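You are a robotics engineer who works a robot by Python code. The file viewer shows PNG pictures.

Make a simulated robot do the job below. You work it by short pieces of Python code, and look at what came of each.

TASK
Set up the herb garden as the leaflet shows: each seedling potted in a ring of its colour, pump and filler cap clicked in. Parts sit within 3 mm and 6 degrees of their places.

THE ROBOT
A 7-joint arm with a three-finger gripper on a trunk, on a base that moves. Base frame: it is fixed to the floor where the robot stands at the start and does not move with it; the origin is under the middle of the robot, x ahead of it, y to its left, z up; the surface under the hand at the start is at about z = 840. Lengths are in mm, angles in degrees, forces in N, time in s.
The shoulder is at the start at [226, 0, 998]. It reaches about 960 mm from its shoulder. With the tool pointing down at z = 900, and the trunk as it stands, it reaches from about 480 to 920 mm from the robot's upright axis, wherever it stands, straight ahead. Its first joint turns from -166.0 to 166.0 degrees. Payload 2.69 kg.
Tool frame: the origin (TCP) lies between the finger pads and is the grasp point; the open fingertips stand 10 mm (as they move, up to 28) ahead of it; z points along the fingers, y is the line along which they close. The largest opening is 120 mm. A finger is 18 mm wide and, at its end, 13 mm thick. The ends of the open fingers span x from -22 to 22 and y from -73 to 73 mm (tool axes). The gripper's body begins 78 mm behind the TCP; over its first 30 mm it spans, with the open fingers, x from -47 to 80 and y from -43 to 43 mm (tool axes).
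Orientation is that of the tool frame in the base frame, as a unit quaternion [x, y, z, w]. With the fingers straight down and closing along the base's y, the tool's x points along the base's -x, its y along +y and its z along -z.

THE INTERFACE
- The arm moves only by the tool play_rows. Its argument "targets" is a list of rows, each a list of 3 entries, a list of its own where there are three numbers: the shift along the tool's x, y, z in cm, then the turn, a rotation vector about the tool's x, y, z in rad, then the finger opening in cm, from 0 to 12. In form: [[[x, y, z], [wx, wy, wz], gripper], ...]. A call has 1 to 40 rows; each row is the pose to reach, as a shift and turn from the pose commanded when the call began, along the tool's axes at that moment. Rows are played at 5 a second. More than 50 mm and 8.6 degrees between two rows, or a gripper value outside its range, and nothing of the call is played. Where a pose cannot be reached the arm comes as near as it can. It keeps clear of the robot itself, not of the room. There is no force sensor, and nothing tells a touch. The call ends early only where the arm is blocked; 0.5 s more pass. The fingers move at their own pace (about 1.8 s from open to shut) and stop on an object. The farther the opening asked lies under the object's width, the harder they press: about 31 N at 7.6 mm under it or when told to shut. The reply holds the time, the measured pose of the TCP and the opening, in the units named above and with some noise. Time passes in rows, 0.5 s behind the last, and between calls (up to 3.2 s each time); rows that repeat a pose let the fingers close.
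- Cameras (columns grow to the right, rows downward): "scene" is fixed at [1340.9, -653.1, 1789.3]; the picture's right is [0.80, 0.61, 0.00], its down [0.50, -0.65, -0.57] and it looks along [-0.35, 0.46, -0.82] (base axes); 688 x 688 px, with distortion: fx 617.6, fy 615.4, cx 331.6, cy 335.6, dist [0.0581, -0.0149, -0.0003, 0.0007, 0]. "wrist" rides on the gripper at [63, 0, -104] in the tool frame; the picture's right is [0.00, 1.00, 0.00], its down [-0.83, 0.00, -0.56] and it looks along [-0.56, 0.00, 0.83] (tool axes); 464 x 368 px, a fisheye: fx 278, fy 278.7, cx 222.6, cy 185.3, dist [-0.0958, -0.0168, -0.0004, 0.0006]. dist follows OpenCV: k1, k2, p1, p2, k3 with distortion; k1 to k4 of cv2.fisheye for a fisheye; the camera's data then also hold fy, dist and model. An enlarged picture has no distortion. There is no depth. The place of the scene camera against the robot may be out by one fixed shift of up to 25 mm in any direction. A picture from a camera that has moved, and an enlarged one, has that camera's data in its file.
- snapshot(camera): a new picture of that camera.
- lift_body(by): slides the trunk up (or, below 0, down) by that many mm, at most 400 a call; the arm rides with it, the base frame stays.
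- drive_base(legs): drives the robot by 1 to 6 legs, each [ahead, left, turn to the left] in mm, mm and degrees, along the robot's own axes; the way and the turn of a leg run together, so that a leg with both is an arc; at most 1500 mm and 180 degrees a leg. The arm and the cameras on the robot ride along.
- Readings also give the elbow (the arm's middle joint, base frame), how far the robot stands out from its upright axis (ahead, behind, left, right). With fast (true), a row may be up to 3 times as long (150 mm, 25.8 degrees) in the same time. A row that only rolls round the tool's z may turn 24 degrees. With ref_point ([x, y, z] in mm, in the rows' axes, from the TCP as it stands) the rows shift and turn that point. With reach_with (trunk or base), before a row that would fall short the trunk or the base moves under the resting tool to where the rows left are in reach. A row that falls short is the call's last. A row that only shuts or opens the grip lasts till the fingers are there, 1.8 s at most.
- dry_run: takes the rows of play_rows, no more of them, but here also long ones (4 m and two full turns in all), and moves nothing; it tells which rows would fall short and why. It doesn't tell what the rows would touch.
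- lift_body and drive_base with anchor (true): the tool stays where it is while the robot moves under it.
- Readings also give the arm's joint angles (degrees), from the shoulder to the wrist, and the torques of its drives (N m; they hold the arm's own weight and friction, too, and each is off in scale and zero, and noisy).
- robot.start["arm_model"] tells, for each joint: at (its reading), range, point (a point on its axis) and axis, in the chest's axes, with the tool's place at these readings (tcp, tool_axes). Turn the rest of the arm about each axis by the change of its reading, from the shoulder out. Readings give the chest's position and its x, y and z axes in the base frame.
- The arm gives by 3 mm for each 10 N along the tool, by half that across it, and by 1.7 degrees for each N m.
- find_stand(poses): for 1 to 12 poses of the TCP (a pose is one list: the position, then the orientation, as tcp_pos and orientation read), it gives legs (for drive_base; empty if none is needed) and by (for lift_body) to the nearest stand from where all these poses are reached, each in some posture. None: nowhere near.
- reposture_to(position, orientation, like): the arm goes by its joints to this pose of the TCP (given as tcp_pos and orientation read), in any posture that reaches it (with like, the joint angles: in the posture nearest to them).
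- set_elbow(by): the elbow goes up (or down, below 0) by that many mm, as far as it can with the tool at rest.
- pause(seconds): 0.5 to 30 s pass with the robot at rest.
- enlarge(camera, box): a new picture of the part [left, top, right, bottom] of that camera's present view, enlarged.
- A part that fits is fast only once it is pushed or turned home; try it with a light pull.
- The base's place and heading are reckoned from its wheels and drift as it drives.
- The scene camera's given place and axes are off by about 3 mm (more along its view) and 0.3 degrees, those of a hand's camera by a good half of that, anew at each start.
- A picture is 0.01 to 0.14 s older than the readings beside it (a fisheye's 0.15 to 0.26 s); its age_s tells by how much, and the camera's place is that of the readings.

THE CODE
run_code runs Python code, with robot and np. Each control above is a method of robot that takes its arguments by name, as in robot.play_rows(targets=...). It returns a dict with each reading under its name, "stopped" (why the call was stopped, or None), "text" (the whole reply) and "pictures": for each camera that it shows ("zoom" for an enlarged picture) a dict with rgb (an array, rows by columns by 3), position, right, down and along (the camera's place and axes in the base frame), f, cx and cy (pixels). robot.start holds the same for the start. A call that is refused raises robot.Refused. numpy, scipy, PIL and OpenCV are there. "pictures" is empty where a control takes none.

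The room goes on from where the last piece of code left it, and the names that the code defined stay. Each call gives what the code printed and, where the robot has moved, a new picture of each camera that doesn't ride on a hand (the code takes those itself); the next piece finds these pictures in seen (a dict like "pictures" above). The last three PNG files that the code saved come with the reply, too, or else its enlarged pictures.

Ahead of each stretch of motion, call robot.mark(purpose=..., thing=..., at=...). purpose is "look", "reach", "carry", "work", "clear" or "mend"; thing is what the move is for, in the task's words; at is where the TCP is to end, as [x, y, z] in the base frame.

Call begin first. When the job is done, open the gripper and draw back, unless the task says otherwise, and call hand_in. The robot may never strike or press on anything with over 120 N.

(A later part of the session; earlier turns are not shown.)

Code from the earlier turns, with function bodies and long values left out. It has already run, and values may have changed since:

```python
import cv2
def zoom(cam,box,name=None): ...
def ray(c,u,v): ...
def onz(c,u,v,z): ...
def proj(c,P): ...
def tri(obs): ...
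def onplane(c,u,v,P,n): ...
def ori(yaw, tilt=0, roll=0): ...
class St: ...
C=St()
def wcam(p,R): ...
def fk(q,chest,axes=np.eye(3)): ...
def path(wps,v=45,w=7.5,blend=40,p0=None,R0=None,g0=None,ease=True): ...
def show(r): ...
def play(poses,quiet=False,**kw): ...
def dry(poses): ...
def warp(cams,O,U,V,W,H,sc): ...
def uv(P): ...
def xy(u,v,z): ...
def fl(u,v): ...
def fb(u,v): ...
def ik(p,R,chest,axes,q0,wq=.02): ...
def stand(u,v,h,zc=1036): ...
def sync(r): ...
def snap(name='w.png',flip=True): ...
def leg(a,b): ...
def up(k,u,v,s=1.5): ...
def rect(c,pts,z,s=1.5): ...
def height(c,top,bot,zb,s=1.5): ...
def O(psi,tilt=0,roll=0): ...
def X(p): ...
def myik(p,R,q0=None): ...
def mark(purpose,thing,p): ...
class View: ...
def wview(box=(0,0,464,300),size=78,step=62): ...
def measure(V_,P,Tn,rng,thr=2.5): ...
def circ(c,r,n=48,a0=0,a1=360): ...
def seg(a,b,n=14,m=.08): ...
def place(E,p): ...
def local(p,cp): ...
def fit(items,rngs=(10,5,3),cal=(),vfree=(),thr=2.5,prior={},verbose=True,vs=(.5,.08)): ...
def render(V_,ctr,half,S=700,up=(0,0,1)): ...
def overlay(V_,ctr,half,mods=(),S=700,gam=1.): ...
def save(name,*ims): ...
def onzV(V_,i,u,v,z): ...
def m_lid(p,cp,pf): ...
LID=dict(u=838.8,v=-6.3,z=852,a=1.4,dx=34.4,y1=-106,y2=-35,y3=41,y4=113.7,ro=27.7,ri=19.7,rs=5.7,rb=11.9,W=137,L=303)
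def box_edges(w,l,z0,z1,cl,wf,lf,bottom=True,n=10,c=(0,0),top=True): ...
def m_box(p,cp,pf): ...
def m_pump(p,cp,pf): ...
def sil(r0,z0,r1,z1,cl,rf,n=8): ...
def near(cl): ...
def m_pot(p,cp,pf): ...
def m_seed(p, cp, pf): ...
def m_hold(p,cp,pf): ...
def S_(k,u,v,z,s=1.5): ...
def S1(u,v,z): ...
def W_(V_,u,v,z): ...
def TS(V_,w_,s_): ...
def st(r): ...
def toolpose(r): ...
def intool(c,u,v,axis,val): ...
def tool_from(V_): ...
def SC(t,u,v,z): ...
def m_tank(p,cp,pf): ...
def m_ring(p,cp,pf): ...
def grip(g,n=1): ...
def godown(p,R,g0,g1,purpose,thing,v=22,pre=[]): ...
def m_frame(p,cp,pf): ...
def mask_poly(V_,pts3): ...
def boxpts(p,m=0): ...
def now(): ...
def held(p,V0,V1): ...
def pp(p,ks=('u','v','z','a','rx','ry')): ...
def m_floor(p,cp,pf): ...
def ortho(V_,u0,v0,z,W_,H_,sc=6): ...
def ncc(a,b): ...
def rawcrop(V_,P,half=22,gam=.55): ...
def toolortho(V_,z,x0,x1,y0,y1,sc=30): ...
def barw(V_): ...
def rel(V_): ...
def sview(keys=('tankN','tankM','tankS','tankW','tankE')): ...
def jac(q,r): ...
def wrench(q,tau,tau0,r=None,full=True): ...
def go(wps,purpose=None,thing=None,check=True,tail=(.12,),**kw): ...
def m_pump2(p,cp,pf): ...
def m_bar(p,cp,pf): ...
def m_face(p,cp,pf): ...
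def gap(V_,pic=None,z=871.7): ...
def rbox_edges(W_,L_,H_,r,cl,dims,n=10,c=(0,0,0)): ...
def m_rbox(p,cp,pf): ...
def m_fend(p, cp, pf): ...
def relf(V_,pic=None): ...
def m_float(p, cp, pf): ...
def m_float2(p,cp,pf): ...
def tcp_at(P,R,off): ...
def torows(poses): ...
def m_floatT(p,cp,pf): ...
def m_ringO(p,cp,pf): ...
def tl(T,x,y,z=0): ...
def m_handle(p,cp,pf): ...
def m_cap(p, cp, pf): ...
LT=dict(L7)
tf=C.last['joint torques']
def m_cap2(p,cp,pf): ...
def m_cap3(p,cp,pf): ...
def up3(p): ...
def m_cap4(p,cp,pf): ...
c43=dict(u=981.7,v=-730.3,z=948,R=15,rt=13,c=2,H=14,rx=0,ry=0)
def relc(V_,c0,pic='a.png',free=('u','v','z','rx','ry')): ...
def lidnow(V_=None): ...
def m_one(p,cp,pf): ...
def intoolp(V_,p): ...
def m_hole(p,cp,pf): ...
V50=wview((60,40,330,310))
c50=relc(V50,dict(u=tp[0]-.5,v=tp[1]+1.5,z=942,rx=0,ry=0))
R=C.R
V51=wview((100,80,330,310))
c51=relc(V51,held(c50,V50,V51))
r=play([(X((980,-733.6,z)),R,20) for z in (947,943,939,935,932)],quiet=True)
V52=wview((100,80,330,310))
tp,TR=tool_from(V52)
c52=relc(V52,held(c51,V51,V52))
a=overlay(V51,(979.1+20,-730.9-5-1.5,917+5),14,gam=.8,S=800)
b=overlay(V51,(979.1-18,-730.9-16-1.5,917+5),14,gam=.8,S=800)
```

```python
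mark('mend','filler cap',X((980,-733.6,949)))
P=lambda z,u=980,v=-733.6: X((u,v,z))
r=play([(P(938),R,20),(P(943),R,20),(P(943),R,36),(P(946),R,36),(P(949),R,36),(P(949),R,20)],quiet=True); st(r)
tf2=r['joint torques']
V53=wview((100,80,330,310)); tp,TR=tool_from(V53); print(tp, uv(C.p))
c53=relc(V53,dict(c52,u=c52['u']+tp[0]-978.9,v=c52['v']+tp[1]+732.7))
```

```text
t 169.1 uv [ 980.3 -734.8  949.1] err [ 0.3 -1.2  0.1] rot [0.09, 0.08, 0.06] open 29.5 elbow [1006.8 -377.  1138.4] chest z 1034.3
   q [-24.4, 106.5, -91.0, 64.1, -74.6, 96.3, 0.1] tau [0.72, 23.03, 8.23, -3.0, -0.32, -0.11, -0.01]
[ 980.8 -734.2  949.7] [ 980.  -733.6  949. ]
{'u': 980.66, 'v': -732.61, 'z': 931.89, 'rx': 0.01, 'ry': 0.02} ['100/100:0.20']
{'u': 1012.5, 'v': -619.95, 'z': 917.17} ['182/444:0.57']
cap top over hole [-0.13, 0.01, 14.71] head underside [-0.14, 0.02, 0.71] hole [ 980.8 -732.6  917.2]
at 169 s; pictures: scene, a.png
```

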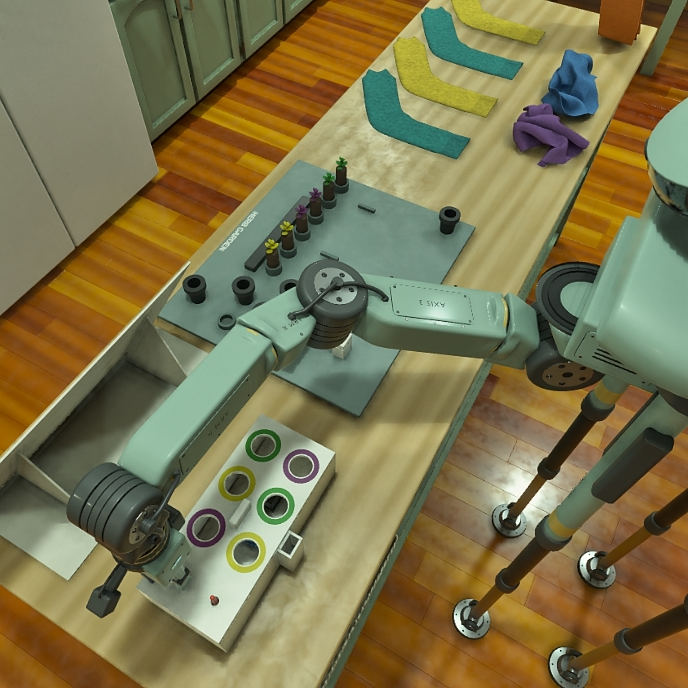

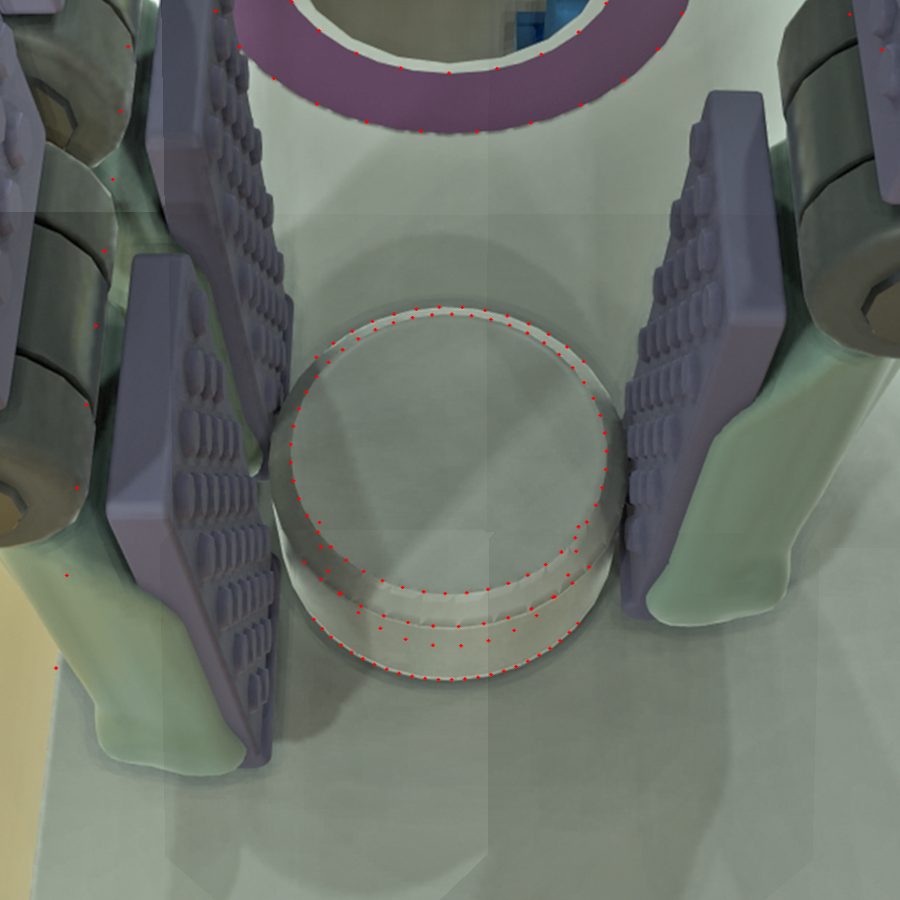

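```python
mark('work','filler cap',X((980,-733.6,948)))
r=play([(P(z),R,20) for z in (946,942,939,937.5)],quiet=True); st(r)
print(wrench(r['joint angles'],r['joint torques'],tf2))
V54=wview((100,80,330,310)); tp,TR=tool_from(V54); print(tp, uv(C.p))
c54=relc(V54,held(c53,V53,V54))
```

```text
t 170.1 uv [ 980.3 -734.7  949.1] err [ 0.3 -1.1 11.6] rot [0.01, 0.16, 0.06] open 29.5 elbow [1007.  -375.7 1135.7] chest z 1033.2
   q [-24.5, 106.3, -91.1, 64.0, -74.8, 96.2, 0.0] tau [0.25, 10.78, 1.39, -0.38, -0.32, -0.58, 0.04]
('force by the hand', [0.3, -1.9, -23.1], '6d', [2.05, 1.86, -23.84, -0.92, 0.44, -0.05])
[ 980.8 -733.3  948.7] [ 980.  -733.6  937.5]
{'u': 980.6, 'v': -731.76, 'z': 930.86, 'rx': -0.17, 'ry': 0.21} ['100/100:0.19']
{'u': 1012.36, 'v': -619.18, 'z': 915.97} ['180/444:0.63']
cap top over hole [-0.05, 0.09, 14.89] head underside [-0.11, 0.05, 0.89] hole [ 980.7 -731.9  916. ]
at 170 s; pictures: scene, a.png
```

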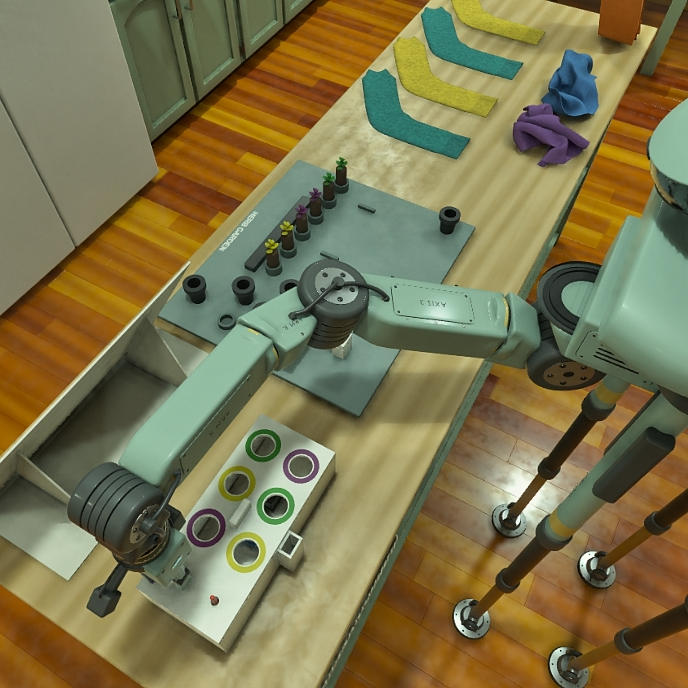

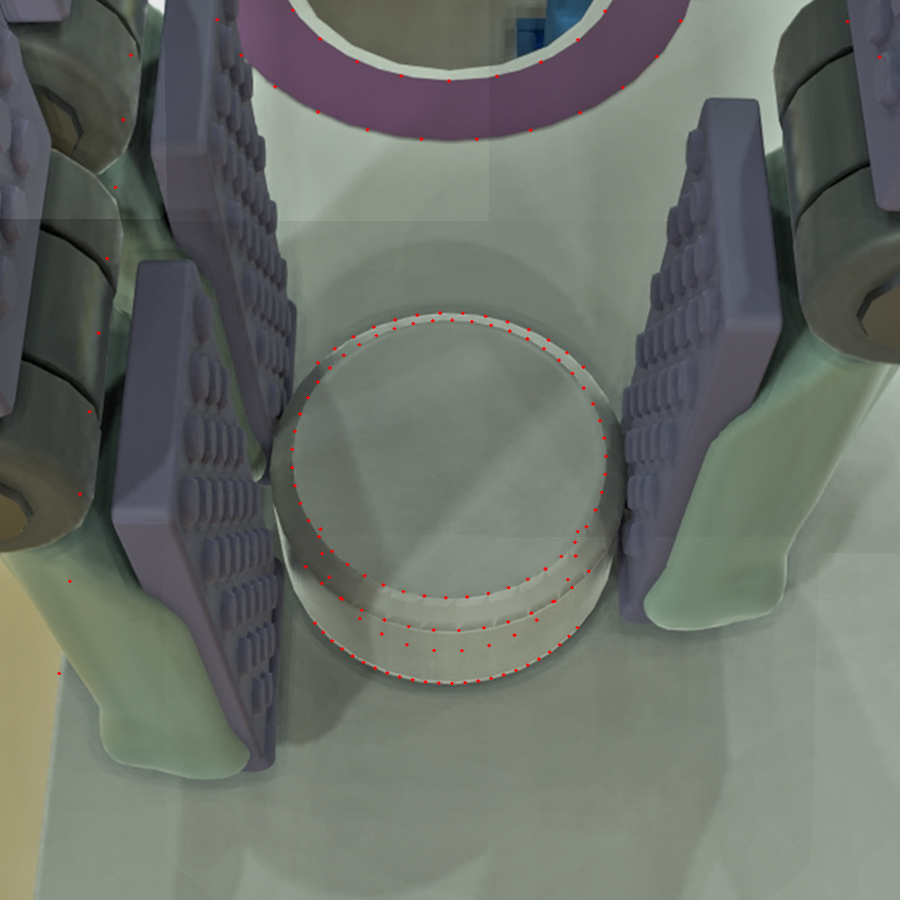

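```python
S0=zoom('scene',(130,560,245,675))
mark('work','filler cap',X((980,-733.6,950.5)))
r=play([(P(z),R,20) for z in (942,947,949.5,950.6,950.6)],quiet=True); st(r)
print(wrench(r['joint angles'],r['joint torques'],tf2))
V55=wview((100,80,330,310)); tp,TR=tool_from(V55); print(tp, uv(C.p))
c55=relc(V55,held(c54,V54,V55))
S1_=zoom('scene',(130,560,245,675))
def tileshift(A,Bv):
    out=[]
    for a,b in zip(A.tiles,Bv.tiles):
        out.append((a['rgb'].astype(float),b['rgb'].astype(float)))
    return out
save('s.png',S0['rgb'],S1_['rgb'],np.clip(128+3*(S1_['rgb'].astype(int)-S0['rgb']),0,255).astype(np.uint8))
a=toolortho(V53,33,-45,45,-45,45,8); b=toolortho(V55,33,-45,45,-45,45,8)
save('b.png',a,b,np.clip(128+3*(b.astype(int)-a),0,255).astype(np.uint8))
```

```text
t 171.4 uv [ 979.4 -733.4  950.5] err [-0.6  0.2 -0.1] rot [0.16, -0.01, 0.06] open 29.5 elbow [1007.7 -380.4 1132.3] chest z 1033.2
   q [-24.4, 106.6, -90.9, 64.0, -74.6, 96.5, 0.1] tau [0.12, 23.63, 8.45, -2.72, -0.09, 0.06, -0.06]
('force by the hand', [1.1, 0.7, 1.1], '6d', [0.89, -0.21, 1.21, 0.23, 0.0, 0.05])
[ 980.6 -733.1  951. ] [ 980.  -733.6  950.6]
{'u': 980.42, 'v': -731.58, 'z': 933.19, 'rx': 0.05, 'ry': 0.13} ['100/100:0.21']
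{'u': 1012.35, 'v': -619.13, 'z': 917.23} ['178/444:0.84']
cap top over hole [-0.22, 0.23, 15.96] head underside [-0.25, 0.24, 1.96] hole [ 980.6 -731.8  917.2]
at 171 s; pictures: scene, a.png
```

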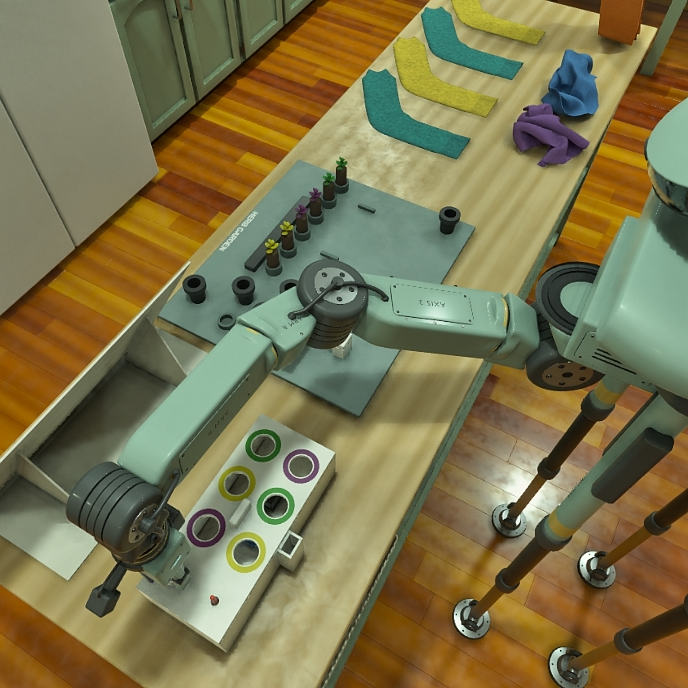

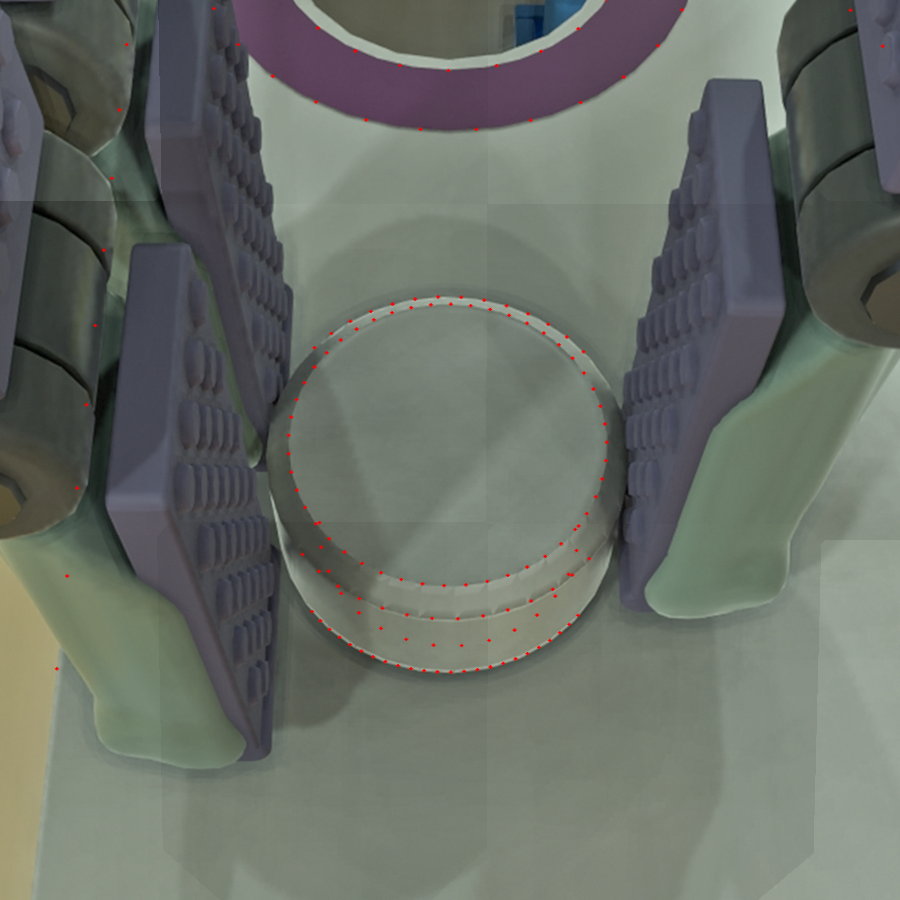

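```python
import os
print(os.getcwd(), os.listdir('.')[:40])
save('s2.png',S0['rgb'],S1_['rgb'],np.clip(128+3*(S1_['rgb'].astype(int)-S0['rgb']),0,255).astype(np.uint8))
a=toolortho(V53,33,-45,45,-45,45,8); b=toolortho(V55,33,-45,45,-45,45,8)
save('b2.png',a,b,np.clip(128+3*(b.astype(int)-a),0,255).astype(np.uint8))
```

```text
/workdir/runs/start0 ['now.json', '.link', 'lidN.png', 'cap.png', '.new', 'a.png', 'lamp.png', '.mark', 'c.png', 's.png', 'w.png', '.shown', 'z1.png', 'lidS.png', 'leaflet.jpg', 'd.png', 'pump.png', 'e.png', 'float.png', 'printed.txt', 'pics', 'z2.png', 'b.png']
at 171 s; pictures: none, as the robot has not moved
```

```python
print([(f,os.path.getmtime(f)) for f in os.listdir('.') if f.endswith('png')])
print(S0['rgb'].shape,S1_['rgb'].shape,a.shape,b.shape,a.dtype)
```

```text
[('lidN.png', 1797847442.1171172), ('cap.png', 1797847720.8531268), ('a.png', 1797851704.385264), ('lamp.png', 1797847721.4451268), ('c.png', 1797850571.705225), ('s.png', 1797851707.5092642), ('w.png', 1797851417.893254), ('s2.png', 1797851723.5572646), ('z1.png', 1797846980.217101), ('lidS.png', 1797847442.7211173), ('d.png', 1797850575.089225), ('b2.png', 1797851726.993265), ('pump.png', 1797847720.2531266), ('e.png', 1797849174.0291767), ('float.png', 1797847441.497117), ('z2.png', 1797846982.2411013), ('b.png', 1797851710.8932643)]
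(688, 688, 3) (688, 688, 3) (720, 720, 3) (720, 720, 3) uint8
at 171 s; pictures: none, as the robot has not moved
```

```python
save('s.png',S1_['rgb'],np.clip(128+3*(S1_['rgb'].astype(int)-S0['rgb']),0,255).astype(np.uint8))
save('b.png',b,np.clip(128+3*(b.astype(int)-a),0,255).astype(np.uint8))
```

```text
at 171 s; pictures: s.png, b.png
```

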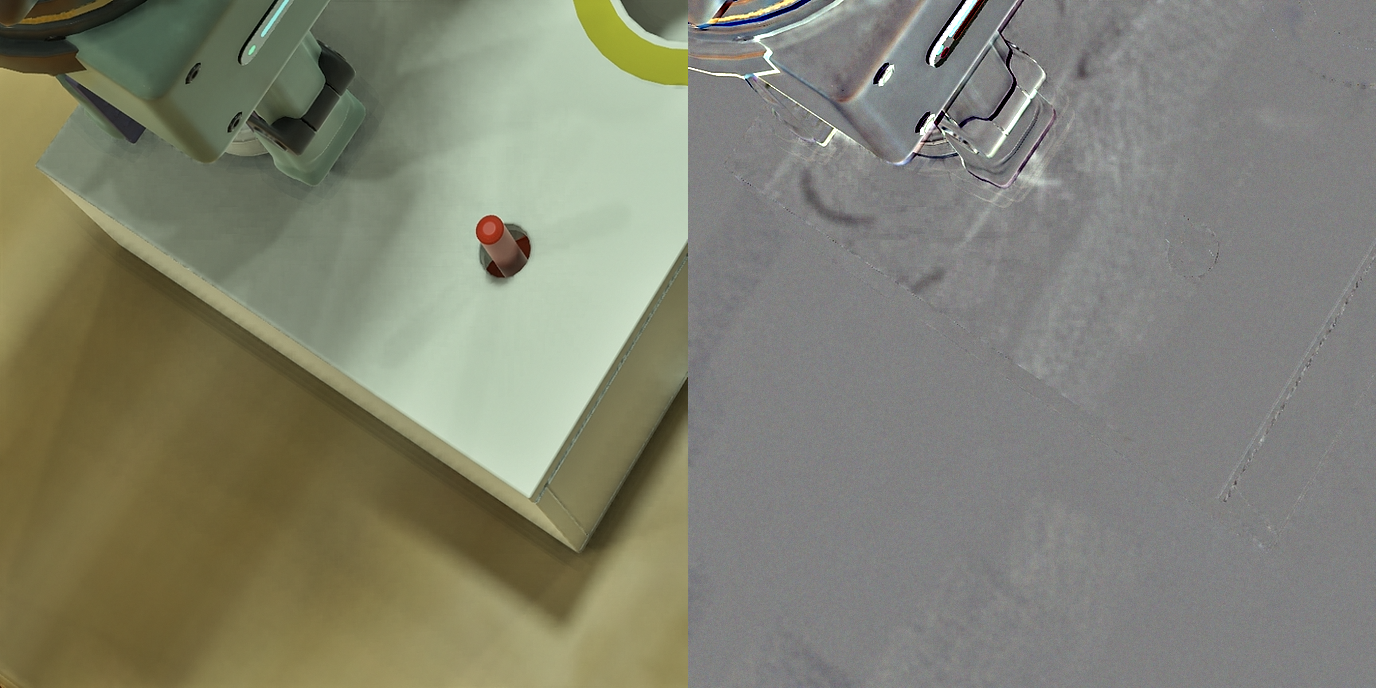

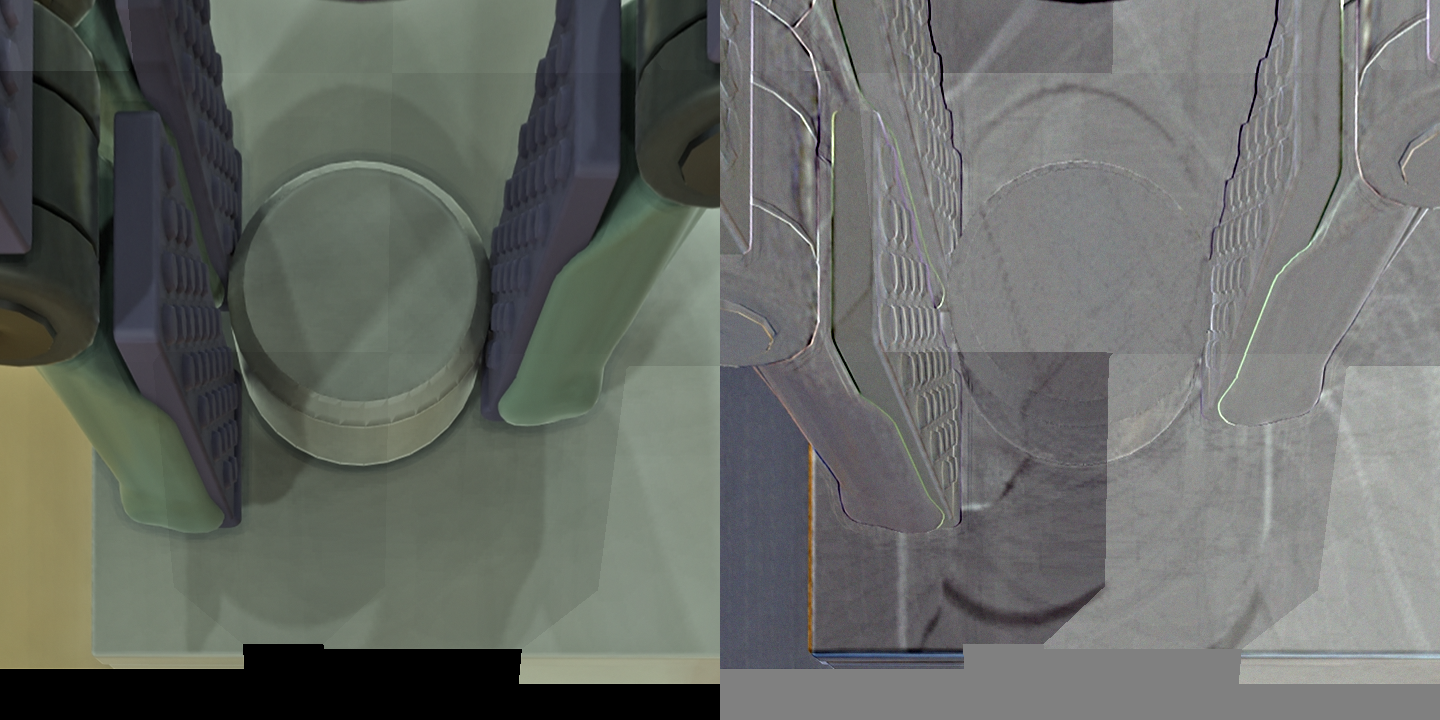

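```python
b=dict(LT,u=1012.5,v=-619.95,z=917.17)
save('a.png',overlay(V53,(980,-715,917),75,[(m_lid,b)],S=1000,gam=.8))
```

```text
at 171 s; pictures: a.png
```

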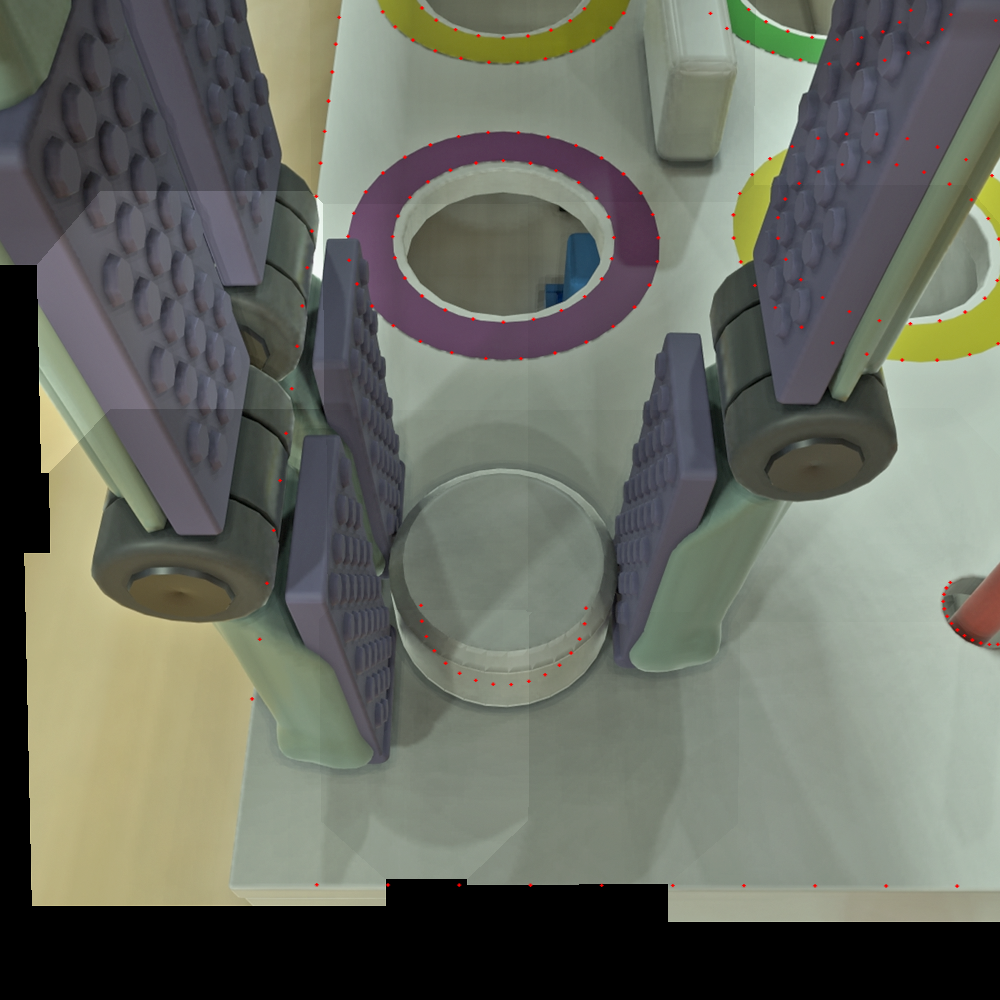

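```python
cR=render(V53,(980,-715,917),75,1000)
polys=[np.array([(0,0),(250,0),(330,190),(368,230),(420,480),(400,780),(270,780),(80,600),(0,300)],np.float32),
       np.array([(820,0),(1000,0),(1000,150),(905,390),(905,480),(735,660),(605,690),(605,500),(660,320),(710,270)],np.float32),
       np.array([(380,450),(630,450),(630,720),(380,720)],np.float32),
       np.array([(635,0),(745,0),(745,170),(635,170)],np.float32)]
def m_lidd(p,cp,pf):
    E=[]
    for j in (-1,1):
        for k in ('y1','y2','y3'): E+= [circ((j*p['dx'],p[k],0),p['ro'],60),circ((j*p['dx'],p[k],0),p['ri'],48)]
    E.append(circ((-p['dx'],p['y4'],0),p['rs'],12,-10,130))
    w_,l=p['W']/2,p['L']/2
    E+=[seg((p['w1'],-l,0),(p['w1'],l,0),120,.01),seg((-w_,p['l1'],0),(w_,p['l1'],0),60,.02)]
    return place(E,p)
b0=dict(b,w1=66.9,l1=149.7)
Pm,_=m_lidd(b0,None,b0); qm=proj(cR,Pm)
keep=np.array([all(cv2.pointPolygonTest(pl,(float(x),float(y)),True)<-6 for pl in polys) and 0<x<1000 and 0<y<1000 for x,y in qm])
def m_lidk(p,cp,pf):
    P_,T_=m_lidd(p,cp,pf); return P_[keep],T_[keep]
fit([(m_lidk,b0,['u','v','z','a','rx','ry','w1','l1'],[V53])],rngs=(10,6,4,3),thr=1.)
save('a.png',overlay(V53,(980,-715,917),75,[(m_lidk,b0)],S=1000,gam=.8))
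for nm in ['V44','V45','V46','V47','V48','V49','V50','V51','V52','V53','V54','V55']:
    V_=globals()[nm]; tp,TR=tool_from(V_); print(nm,'tcp',tp.round(2).tolist(),'cmd',V_.cmd[0].round(1).tolist(),'open',V_.read['opening'],'t',V_.read['time'],len(V_.tiles))
```

```text
{'u': 1012.47, 'v': -619.97, 'z': 917.2, 'a': 181.24, 'rx': -0.06, 'ry': -0.21, 'w1': 67.61, 'l1': 149.62} ['214/239:0.33']
V44 tcp [981.07, -733.62, 948.42] cmd [980.9, -730.0, 935.0] open 29.5 t 157.3 12
V45 tcp [980.95, -734.94, 947.12] cmd [981.3, -736.3, 946.8] open 29.5 t 158.8 16
V46 tcp [981.66, -734.98, 945.04] cmd [980.9, -733.0, 941.0] open 29.5 t 160.0 16
V47 tcp [980.79, -733.8, 945.1] cmd [980.9, -733.2, 932.0] open 29.5 t 161.1 16
V48 tcp [981.11, -735.27, 946.06] cmd [980.9, -733.9, 946.3] open 29.5 t 162.8 16
V49 tcp [981.05, -734.33, 957.06] cmd [980.9, -733.9, 957.5] open 29.5 t 164.8 16
V50 tcp [981.05, -734.33, 957.06] cmd [980.9, -733.9, 957.5] open 29.5 t 164.8 25
V51 tcp [979.56, -733.9, 948.95] cmd [979.7, -733.7, 950.5] open 29.5 t 166.1 16
V52 tcp [978.92, -732.71, 944.33] cmd [980.0, -733.6, 932.0] open 29.5 t 167.2 16
V53 tcp [980.79, -734.16, 949.73] cmd [980.0, -733.6, 949.0] open 29.5 t 169.1 16
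V54 tcp [980.78, -733.26, 948.71] cmd [980.0, -733.6, 937.5] open 29.5 t 170.1 16
V55 tcp [980.6, -733.1, 951.0] cmd [980.0, -733.6, 950.6] open 29.5 t 171.4 16
at 171 s; pictures: a.png
```

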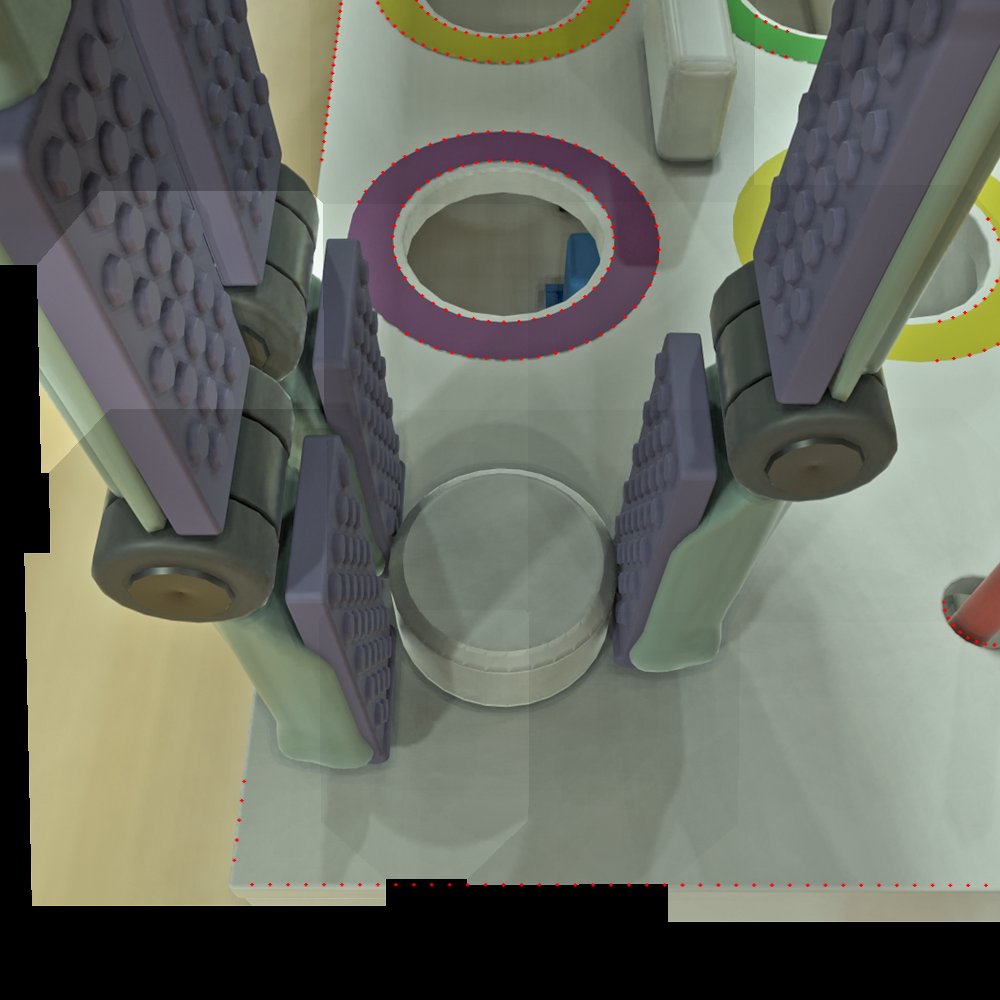

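```python
def relc2(V_,nm='',verbose=True):
    tp,TR=tool_from(V_)
    b=dict(b0); fit([(m_lidk,b,['u','v','z'],[V_])],rngs=(25,14,8),thr=1.,verbose=False); fit([(m_lidk,b,['u','v','z','a','rx','ry'],[V_])],rngs=(6,4,3),thr=1.,verbose=False)
    best=None
    for dz in (14.1,17.8):
        a=dict(c43,u=tp[0]-.1,v=tp[1]+1.6,z=tp[2]-dz,rx=0,ry=0)
        fit([(m_cap4,a,['u','v'],[V_])],rngs=(10,6),thr=.8,verbose=False); fit([(m_cap4,a,['u','v','z','rx','ry'],[V_])],rngs=(6,4,3),thr=.8,verbose=False)
        P_,T_=m_cap4(a,V_.pose()[0],a); M,nn,ok,F=measure(V_,P_,T_,3,.8); e=np.abs(((V_.norm(P_)-M)*nn).sum(1)*F); e[~ok]=3; sc=np.minimum(e,2).mean()
        if best is None or sc<best[0]: best=(sc,a)
    a=best[1]
    lc=local(b,tl(a,0,0,-14))-[LID['dx'],LID['y4'],0]; lt=local(b,tp)-[LID['dx'],LID['y4'],0]
    print(nm,'cmd',V_.cmd[0].round(1).tolist(),'underside',(lc*[-1,-1,1]).round(2).tolist(),'tcp',(lt*[-1,-1,1]).round(2).tolist(),'cap tilt',round(a['rx']-(-b['rx']),2),round(a['ry']-(-b['ry']),2),'res',round(best[0],2))
    return a,b
for nm in ['V46','V47','V48','V49','V50','V51','V52','V53','V54','V55']: relc2(globals()[nm],nm)
```

```text
V46 cmd [980.9, -733.0, 941.0] underside [0.42, -0.26, 0.58] tcp [0.56, -2.08, 28.74] cap tilt -0.23 0.18 res 0.37
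V47 cmd [980.9, -733.2, 932.0] underside [0.31, -0.0, 0.66] tcp [0.37, -1.5, 28.91] cap tilt -0.76 0.09 res 0.37
V48 cmd [980.9, -733.9, 946.3] underside [0.47, -0.0, 1.16] tcp [0.42, -1.87, 29.34] cap tilt 0.1 -0.1 res 0.42
V49 cmd [980.9, -733.9, 957.5] underside [1.13, -0.23, 13.58] tcp [1.1, -2.08, 41.77] cap tilt 0.04 -0.09 res 0.37
V50 cmd [980.9, -733.9, 957.5] underside [1.01, -0.12, 13.28] tcp [0.89, -2.0, 41.49] cap tilt 0.16 -0.26 res 0.31
V51 cmd [979.7, -733.7, 950.5] underside [-0.85, 0.83, 6.02] tcp [-0.93, -0.99, 34.06] cap tilt 0.22 -0.25 res 0.32
V52 cmd [980.0, -733.6, 932.0] underside [-0.36, 0.04, 0.2] tcp [-0.39, -1.68, 28.33] cap tilt -0.04 -0.17 res 0.32
V53 cmd [980.0, -733.6, 949.0] underside [-0.08, 0.74, -0.02] tcp [0.08, -0.85, 31.82] cap tilt 0.06 0.13 res 0.28
V54 cmd [980.0, -733.6, 937.5] underside [0.0, 0.14, 0.85] tcp [0.11, -1.28, 32.7] cap tilt -0.23 0.03 res 0.25
V55 cmd [980.0, -733.6, 950.6] underside [-0.33, 0.26, 2.18] tcp [-0.39, -1.17, 34.0] cap tilt -0.16 -0.29 res 0.27
at 171 s; pictures: none, as the robot has not moved
```

```python
mark('mend','filler cap',X((979.8,-733.8,950)))
pl=[(P(z,979.85,-733.8),R,20) for z in (957,968,978,981,976,968,962,958,955,953,952)]
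r=play(pl,quiet=True); st(r)
print(wrench(r['joint angles'],r['joint torques'],tf2))
V56=wview((100,80,330,310)); _=relc2(V56,'V56')
```

```text
t 174.0 uv [ 979.3 -734.4  951.3] err [-0.5 -0.6 -0.7] rot [0.16, -0.01, 0.06] open 29.5 elbow [1009.5 -377.3 1137.4] chest z 1033.2
   q [-24.6, 106.7, -91.0, 63.7, -74.6, 96.6, 0.0] tau [0.52, 23.44, 8.41, -2.39, -0.14, -0.09, -0.02]
('force by the hand', [0.9, 0.2, 0.5], '6d', [2.09, 2.95, -0.03, -0.66, 0.33, 0.01])
V56 cmd [979.8, -733.8, 952.0] underside [-0.72, -0.59, 4.66] tcp [-0.82, -2.08, 36.49] cap tilt -0.06 -0.36 res 0.28
at 174 s; pictures: scene, 977_zoom.png, 978_zoom.png, 979_zoom.png
```

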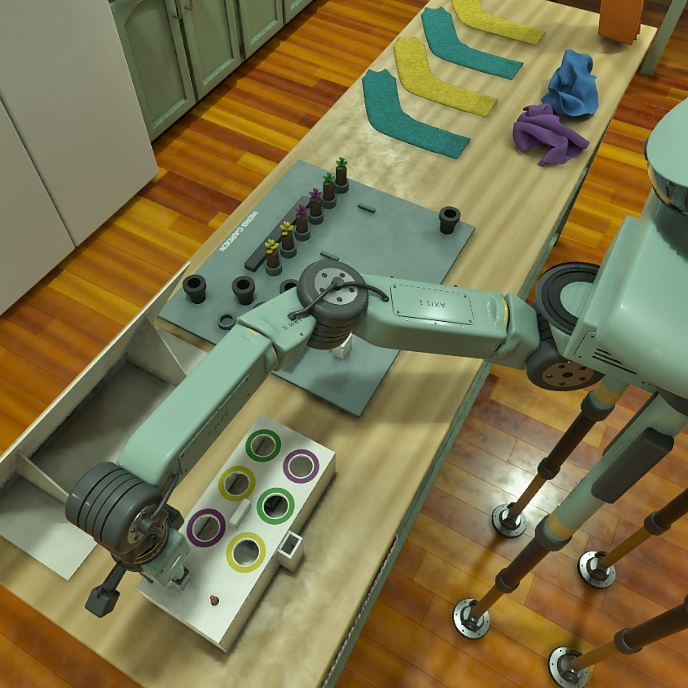

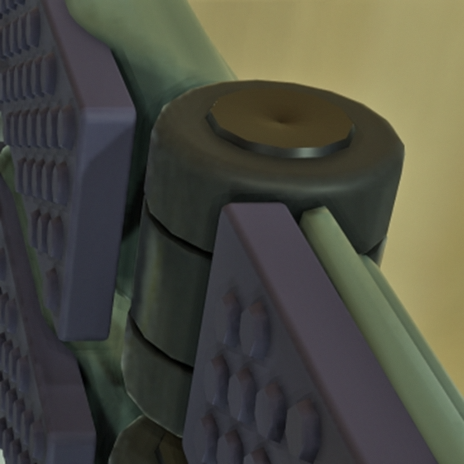

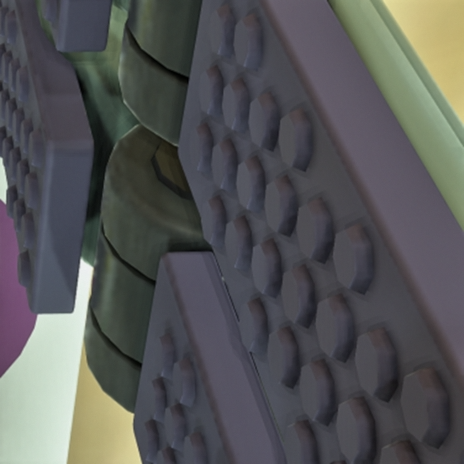

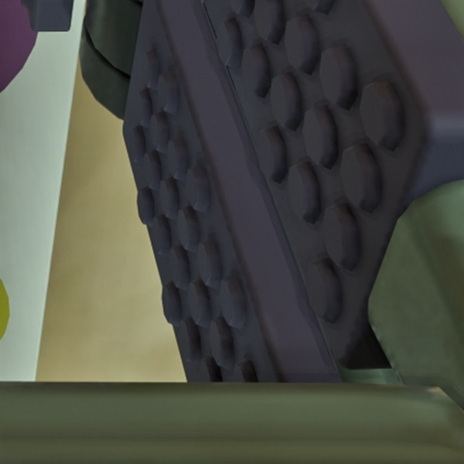

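```python
tf3=r['joint torques']
mark('work','filler cap',X((979.85,-733.8,948.5)))
r=play([(P(z,979.85,-733.8),R,20) for z in (949,946,942,938,935.5)],quiet=True); st(r)
print(wrench(r['joint angles'],r['joint torques'],tf3))
V57=wview((100,80,330,310)); a57,b57=relc2(V57,'V57')
save('a.png',overlay(V57,(980,-727,922),40,[(m_lidk,b57),(m_cap4,a57)],S=900,gam=.8))
```

```text
t 175.2 uv [ 980.8 -733.9  948.1] err [ 1.  -0.1 12.6] rot [-0.23, 0.26, 0.06] open 29.5 elbow [1005.3 -374.8 1134.9] chest z 1034.9
   q [-24.3, 106.3, -91.1, 64.4, -75.0, 95.9, 0.3] tau [-0.69, 9.72, 0.83, 0.62, 0.51, 0.02, 0.04]
('force by the hand', [2.6, 0.4, -25.1], '6d', [2.42, 0.15, -25.05, 0.06, -0.08, -0.06])
V57 cmd [979.8, -733.8, 935.5] underside [-0.13, -0.04, -0.39] tcp [-0.1, -1.5, 31.54] cap tilt -0.11 -0.12 res 0.25
at 175 s; pictures: scene, a.png
```

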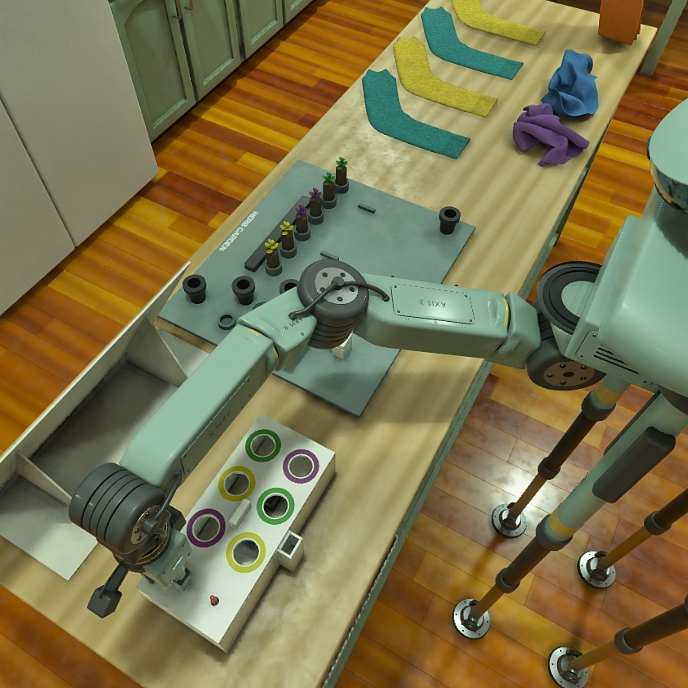

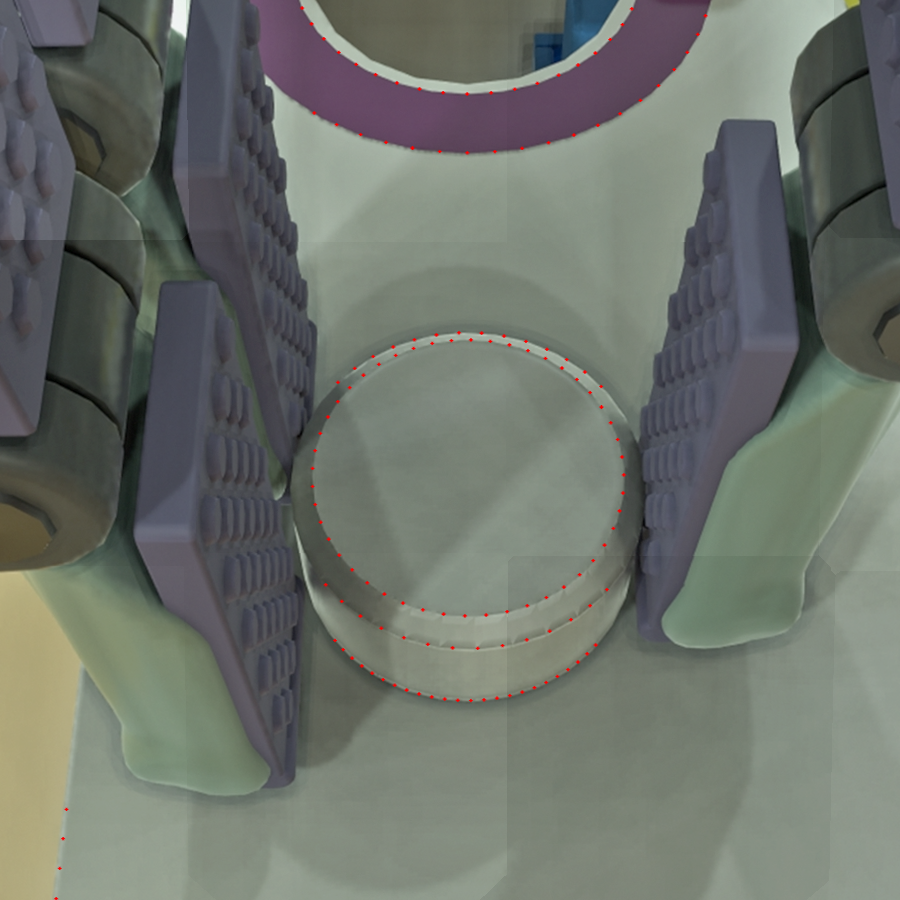

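```python
def tdiff(A,B_,name,z=32,box=(-70,45,-45,60),sc=6):
    a=toolortho(A,z,*box,sc); b=toolortho(B_,z,*box,sc)
    hp=lambda im:(im.astype(np.float32)-cv2.GaussianBlur(im.astype(np.float32),(0,0),12))
    save(name,b,np.clip(128+3*(hp(b)-hp(a)),0,255).astype(np.uint8))
tdiff(V54,V57,'a.png'); tdiff(V53,V54,'b.png'); tdiff(V54,V55,'c.png')
```

```text
at 175 s; pictures: a.png, b.png, c.png
```

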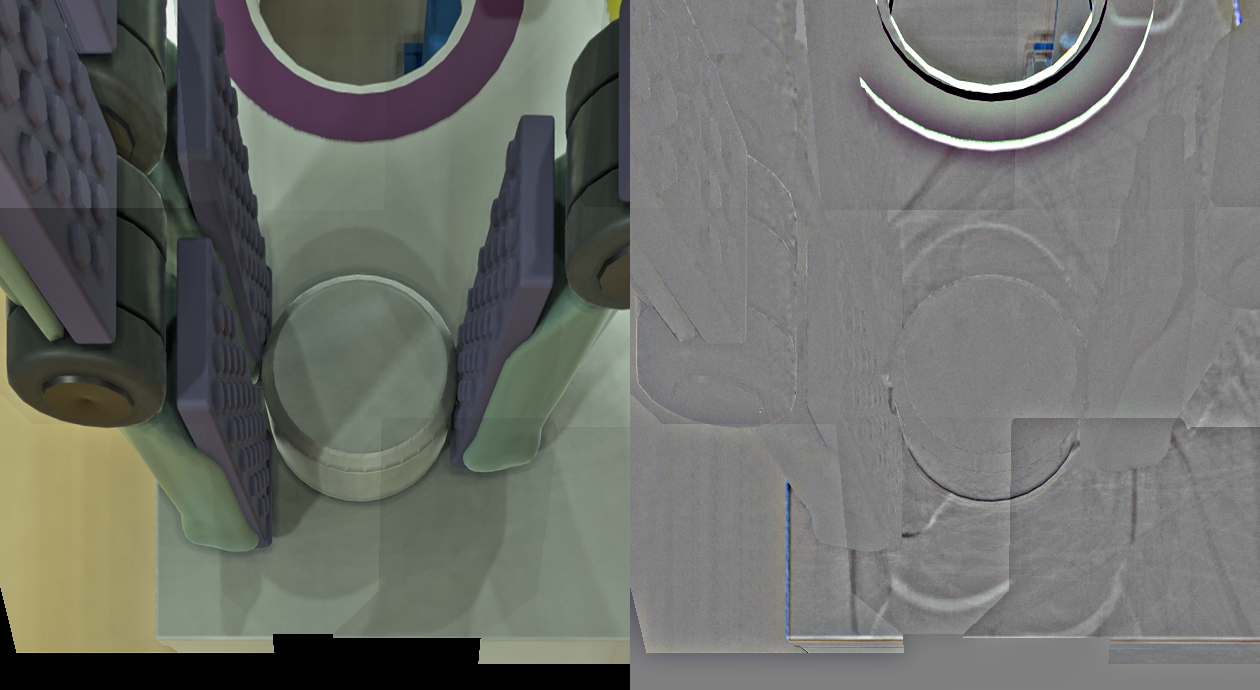

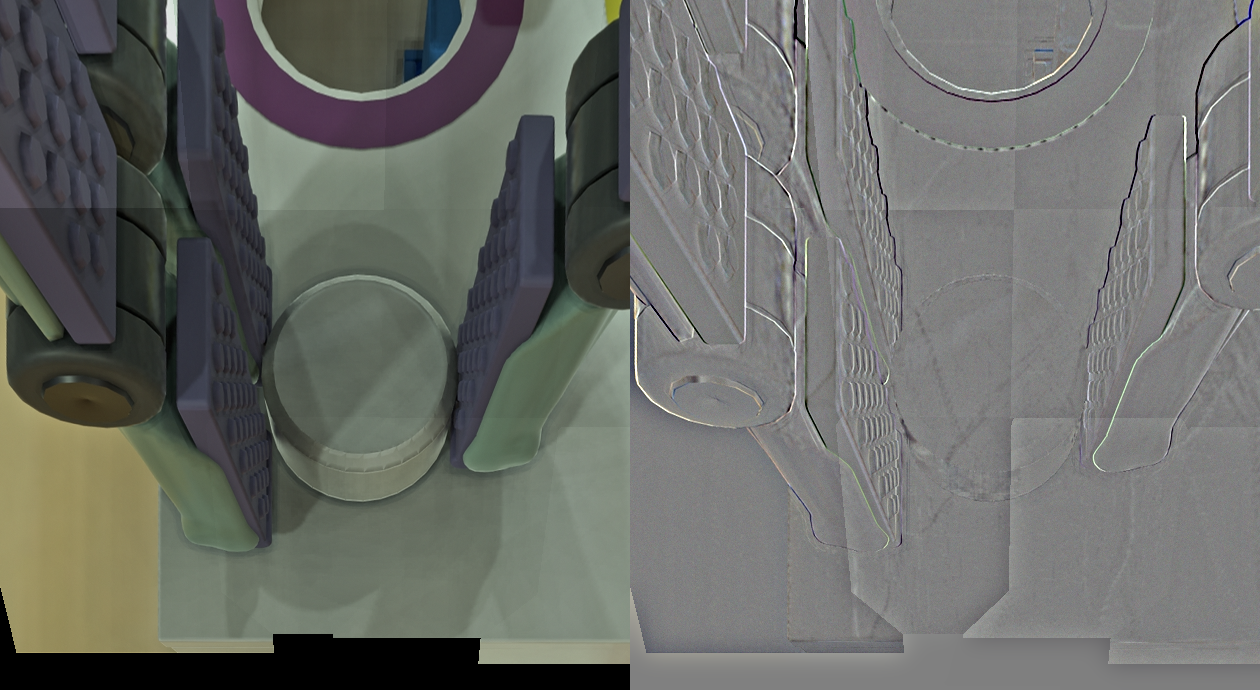

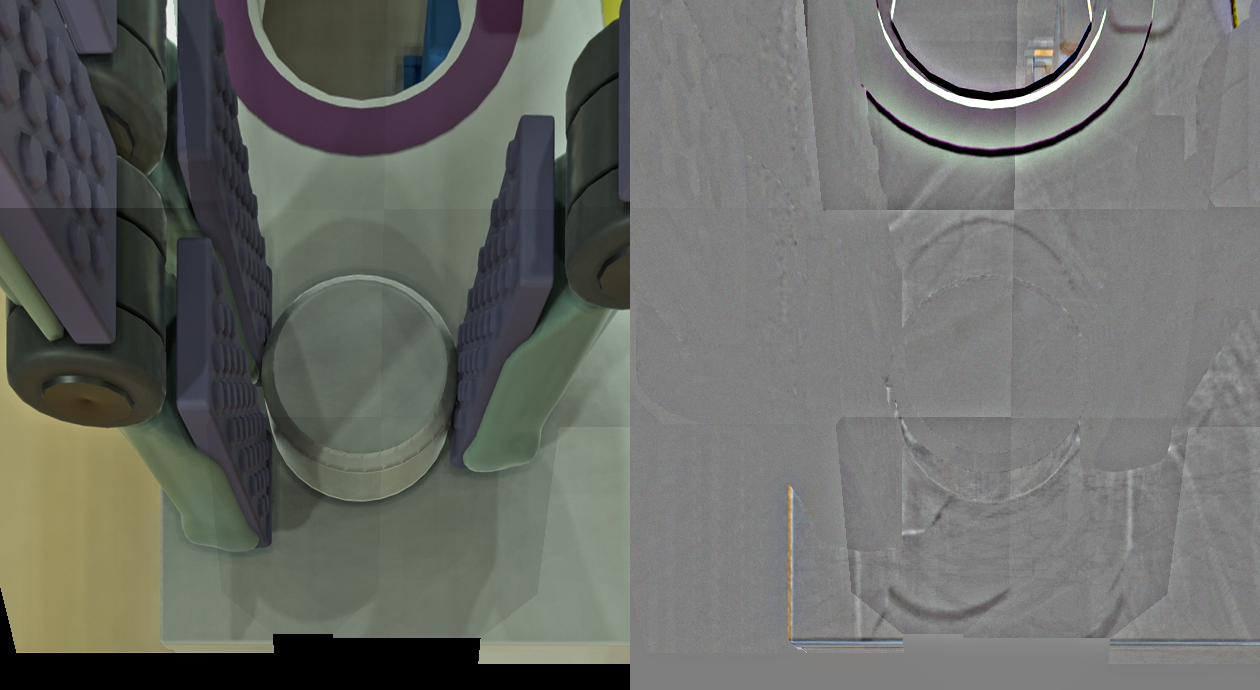

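```python
S0=zoom('scene',(130,560,245,675))
r=play([(P(z,980.1,-733.7),R,20) for z in (940,944,946.5,947.2)],quiet=True); st(r)
print(wrench(r['joint angles'],r['joint torques'],tf3))
V58=wview((100,80,330,310)); a58,b58=relc2(V58,'V58')
tdiff(V57,V58,'a.png')
S1_=zoom('scene',(130,560,245,675)); save('s.png',S1_['rgb'],np.clip(128+3*(S1_['rgb'].astype(int)-S0['rgb']),0,255).astype(np.uint8))
```

```text
t 176.0 uv [ 980.8 -734.   948.1] err [ 0.7 -0.3  0.9] rot [0.09, 0.08, 0.06] open 29.5 elbow [1005.3 -374.8 1134.9] chest z 1033.9
   q [-24.3, 106.4, -91.0, 64.4, -74.8, 96.1, 0.3] tau [-0.08, 21.54, 7.58, -2.11, 0.05, 0.03, -0.03]
('force by the hand', [0.8, 0.3, -3.2], '6d', [-0.17, -2.13, -2.67, 0.62, -0.24, 0.01])
V58 cmd [980.1, -733.7, 947.2] underside [-0.14, -0.06, -0.33] tcp [-0.16, -1.56, 31.52] cap tilt 0.01 -0.35 res 0.27
at 176 s; pictures: scene, a.png, s.png
```

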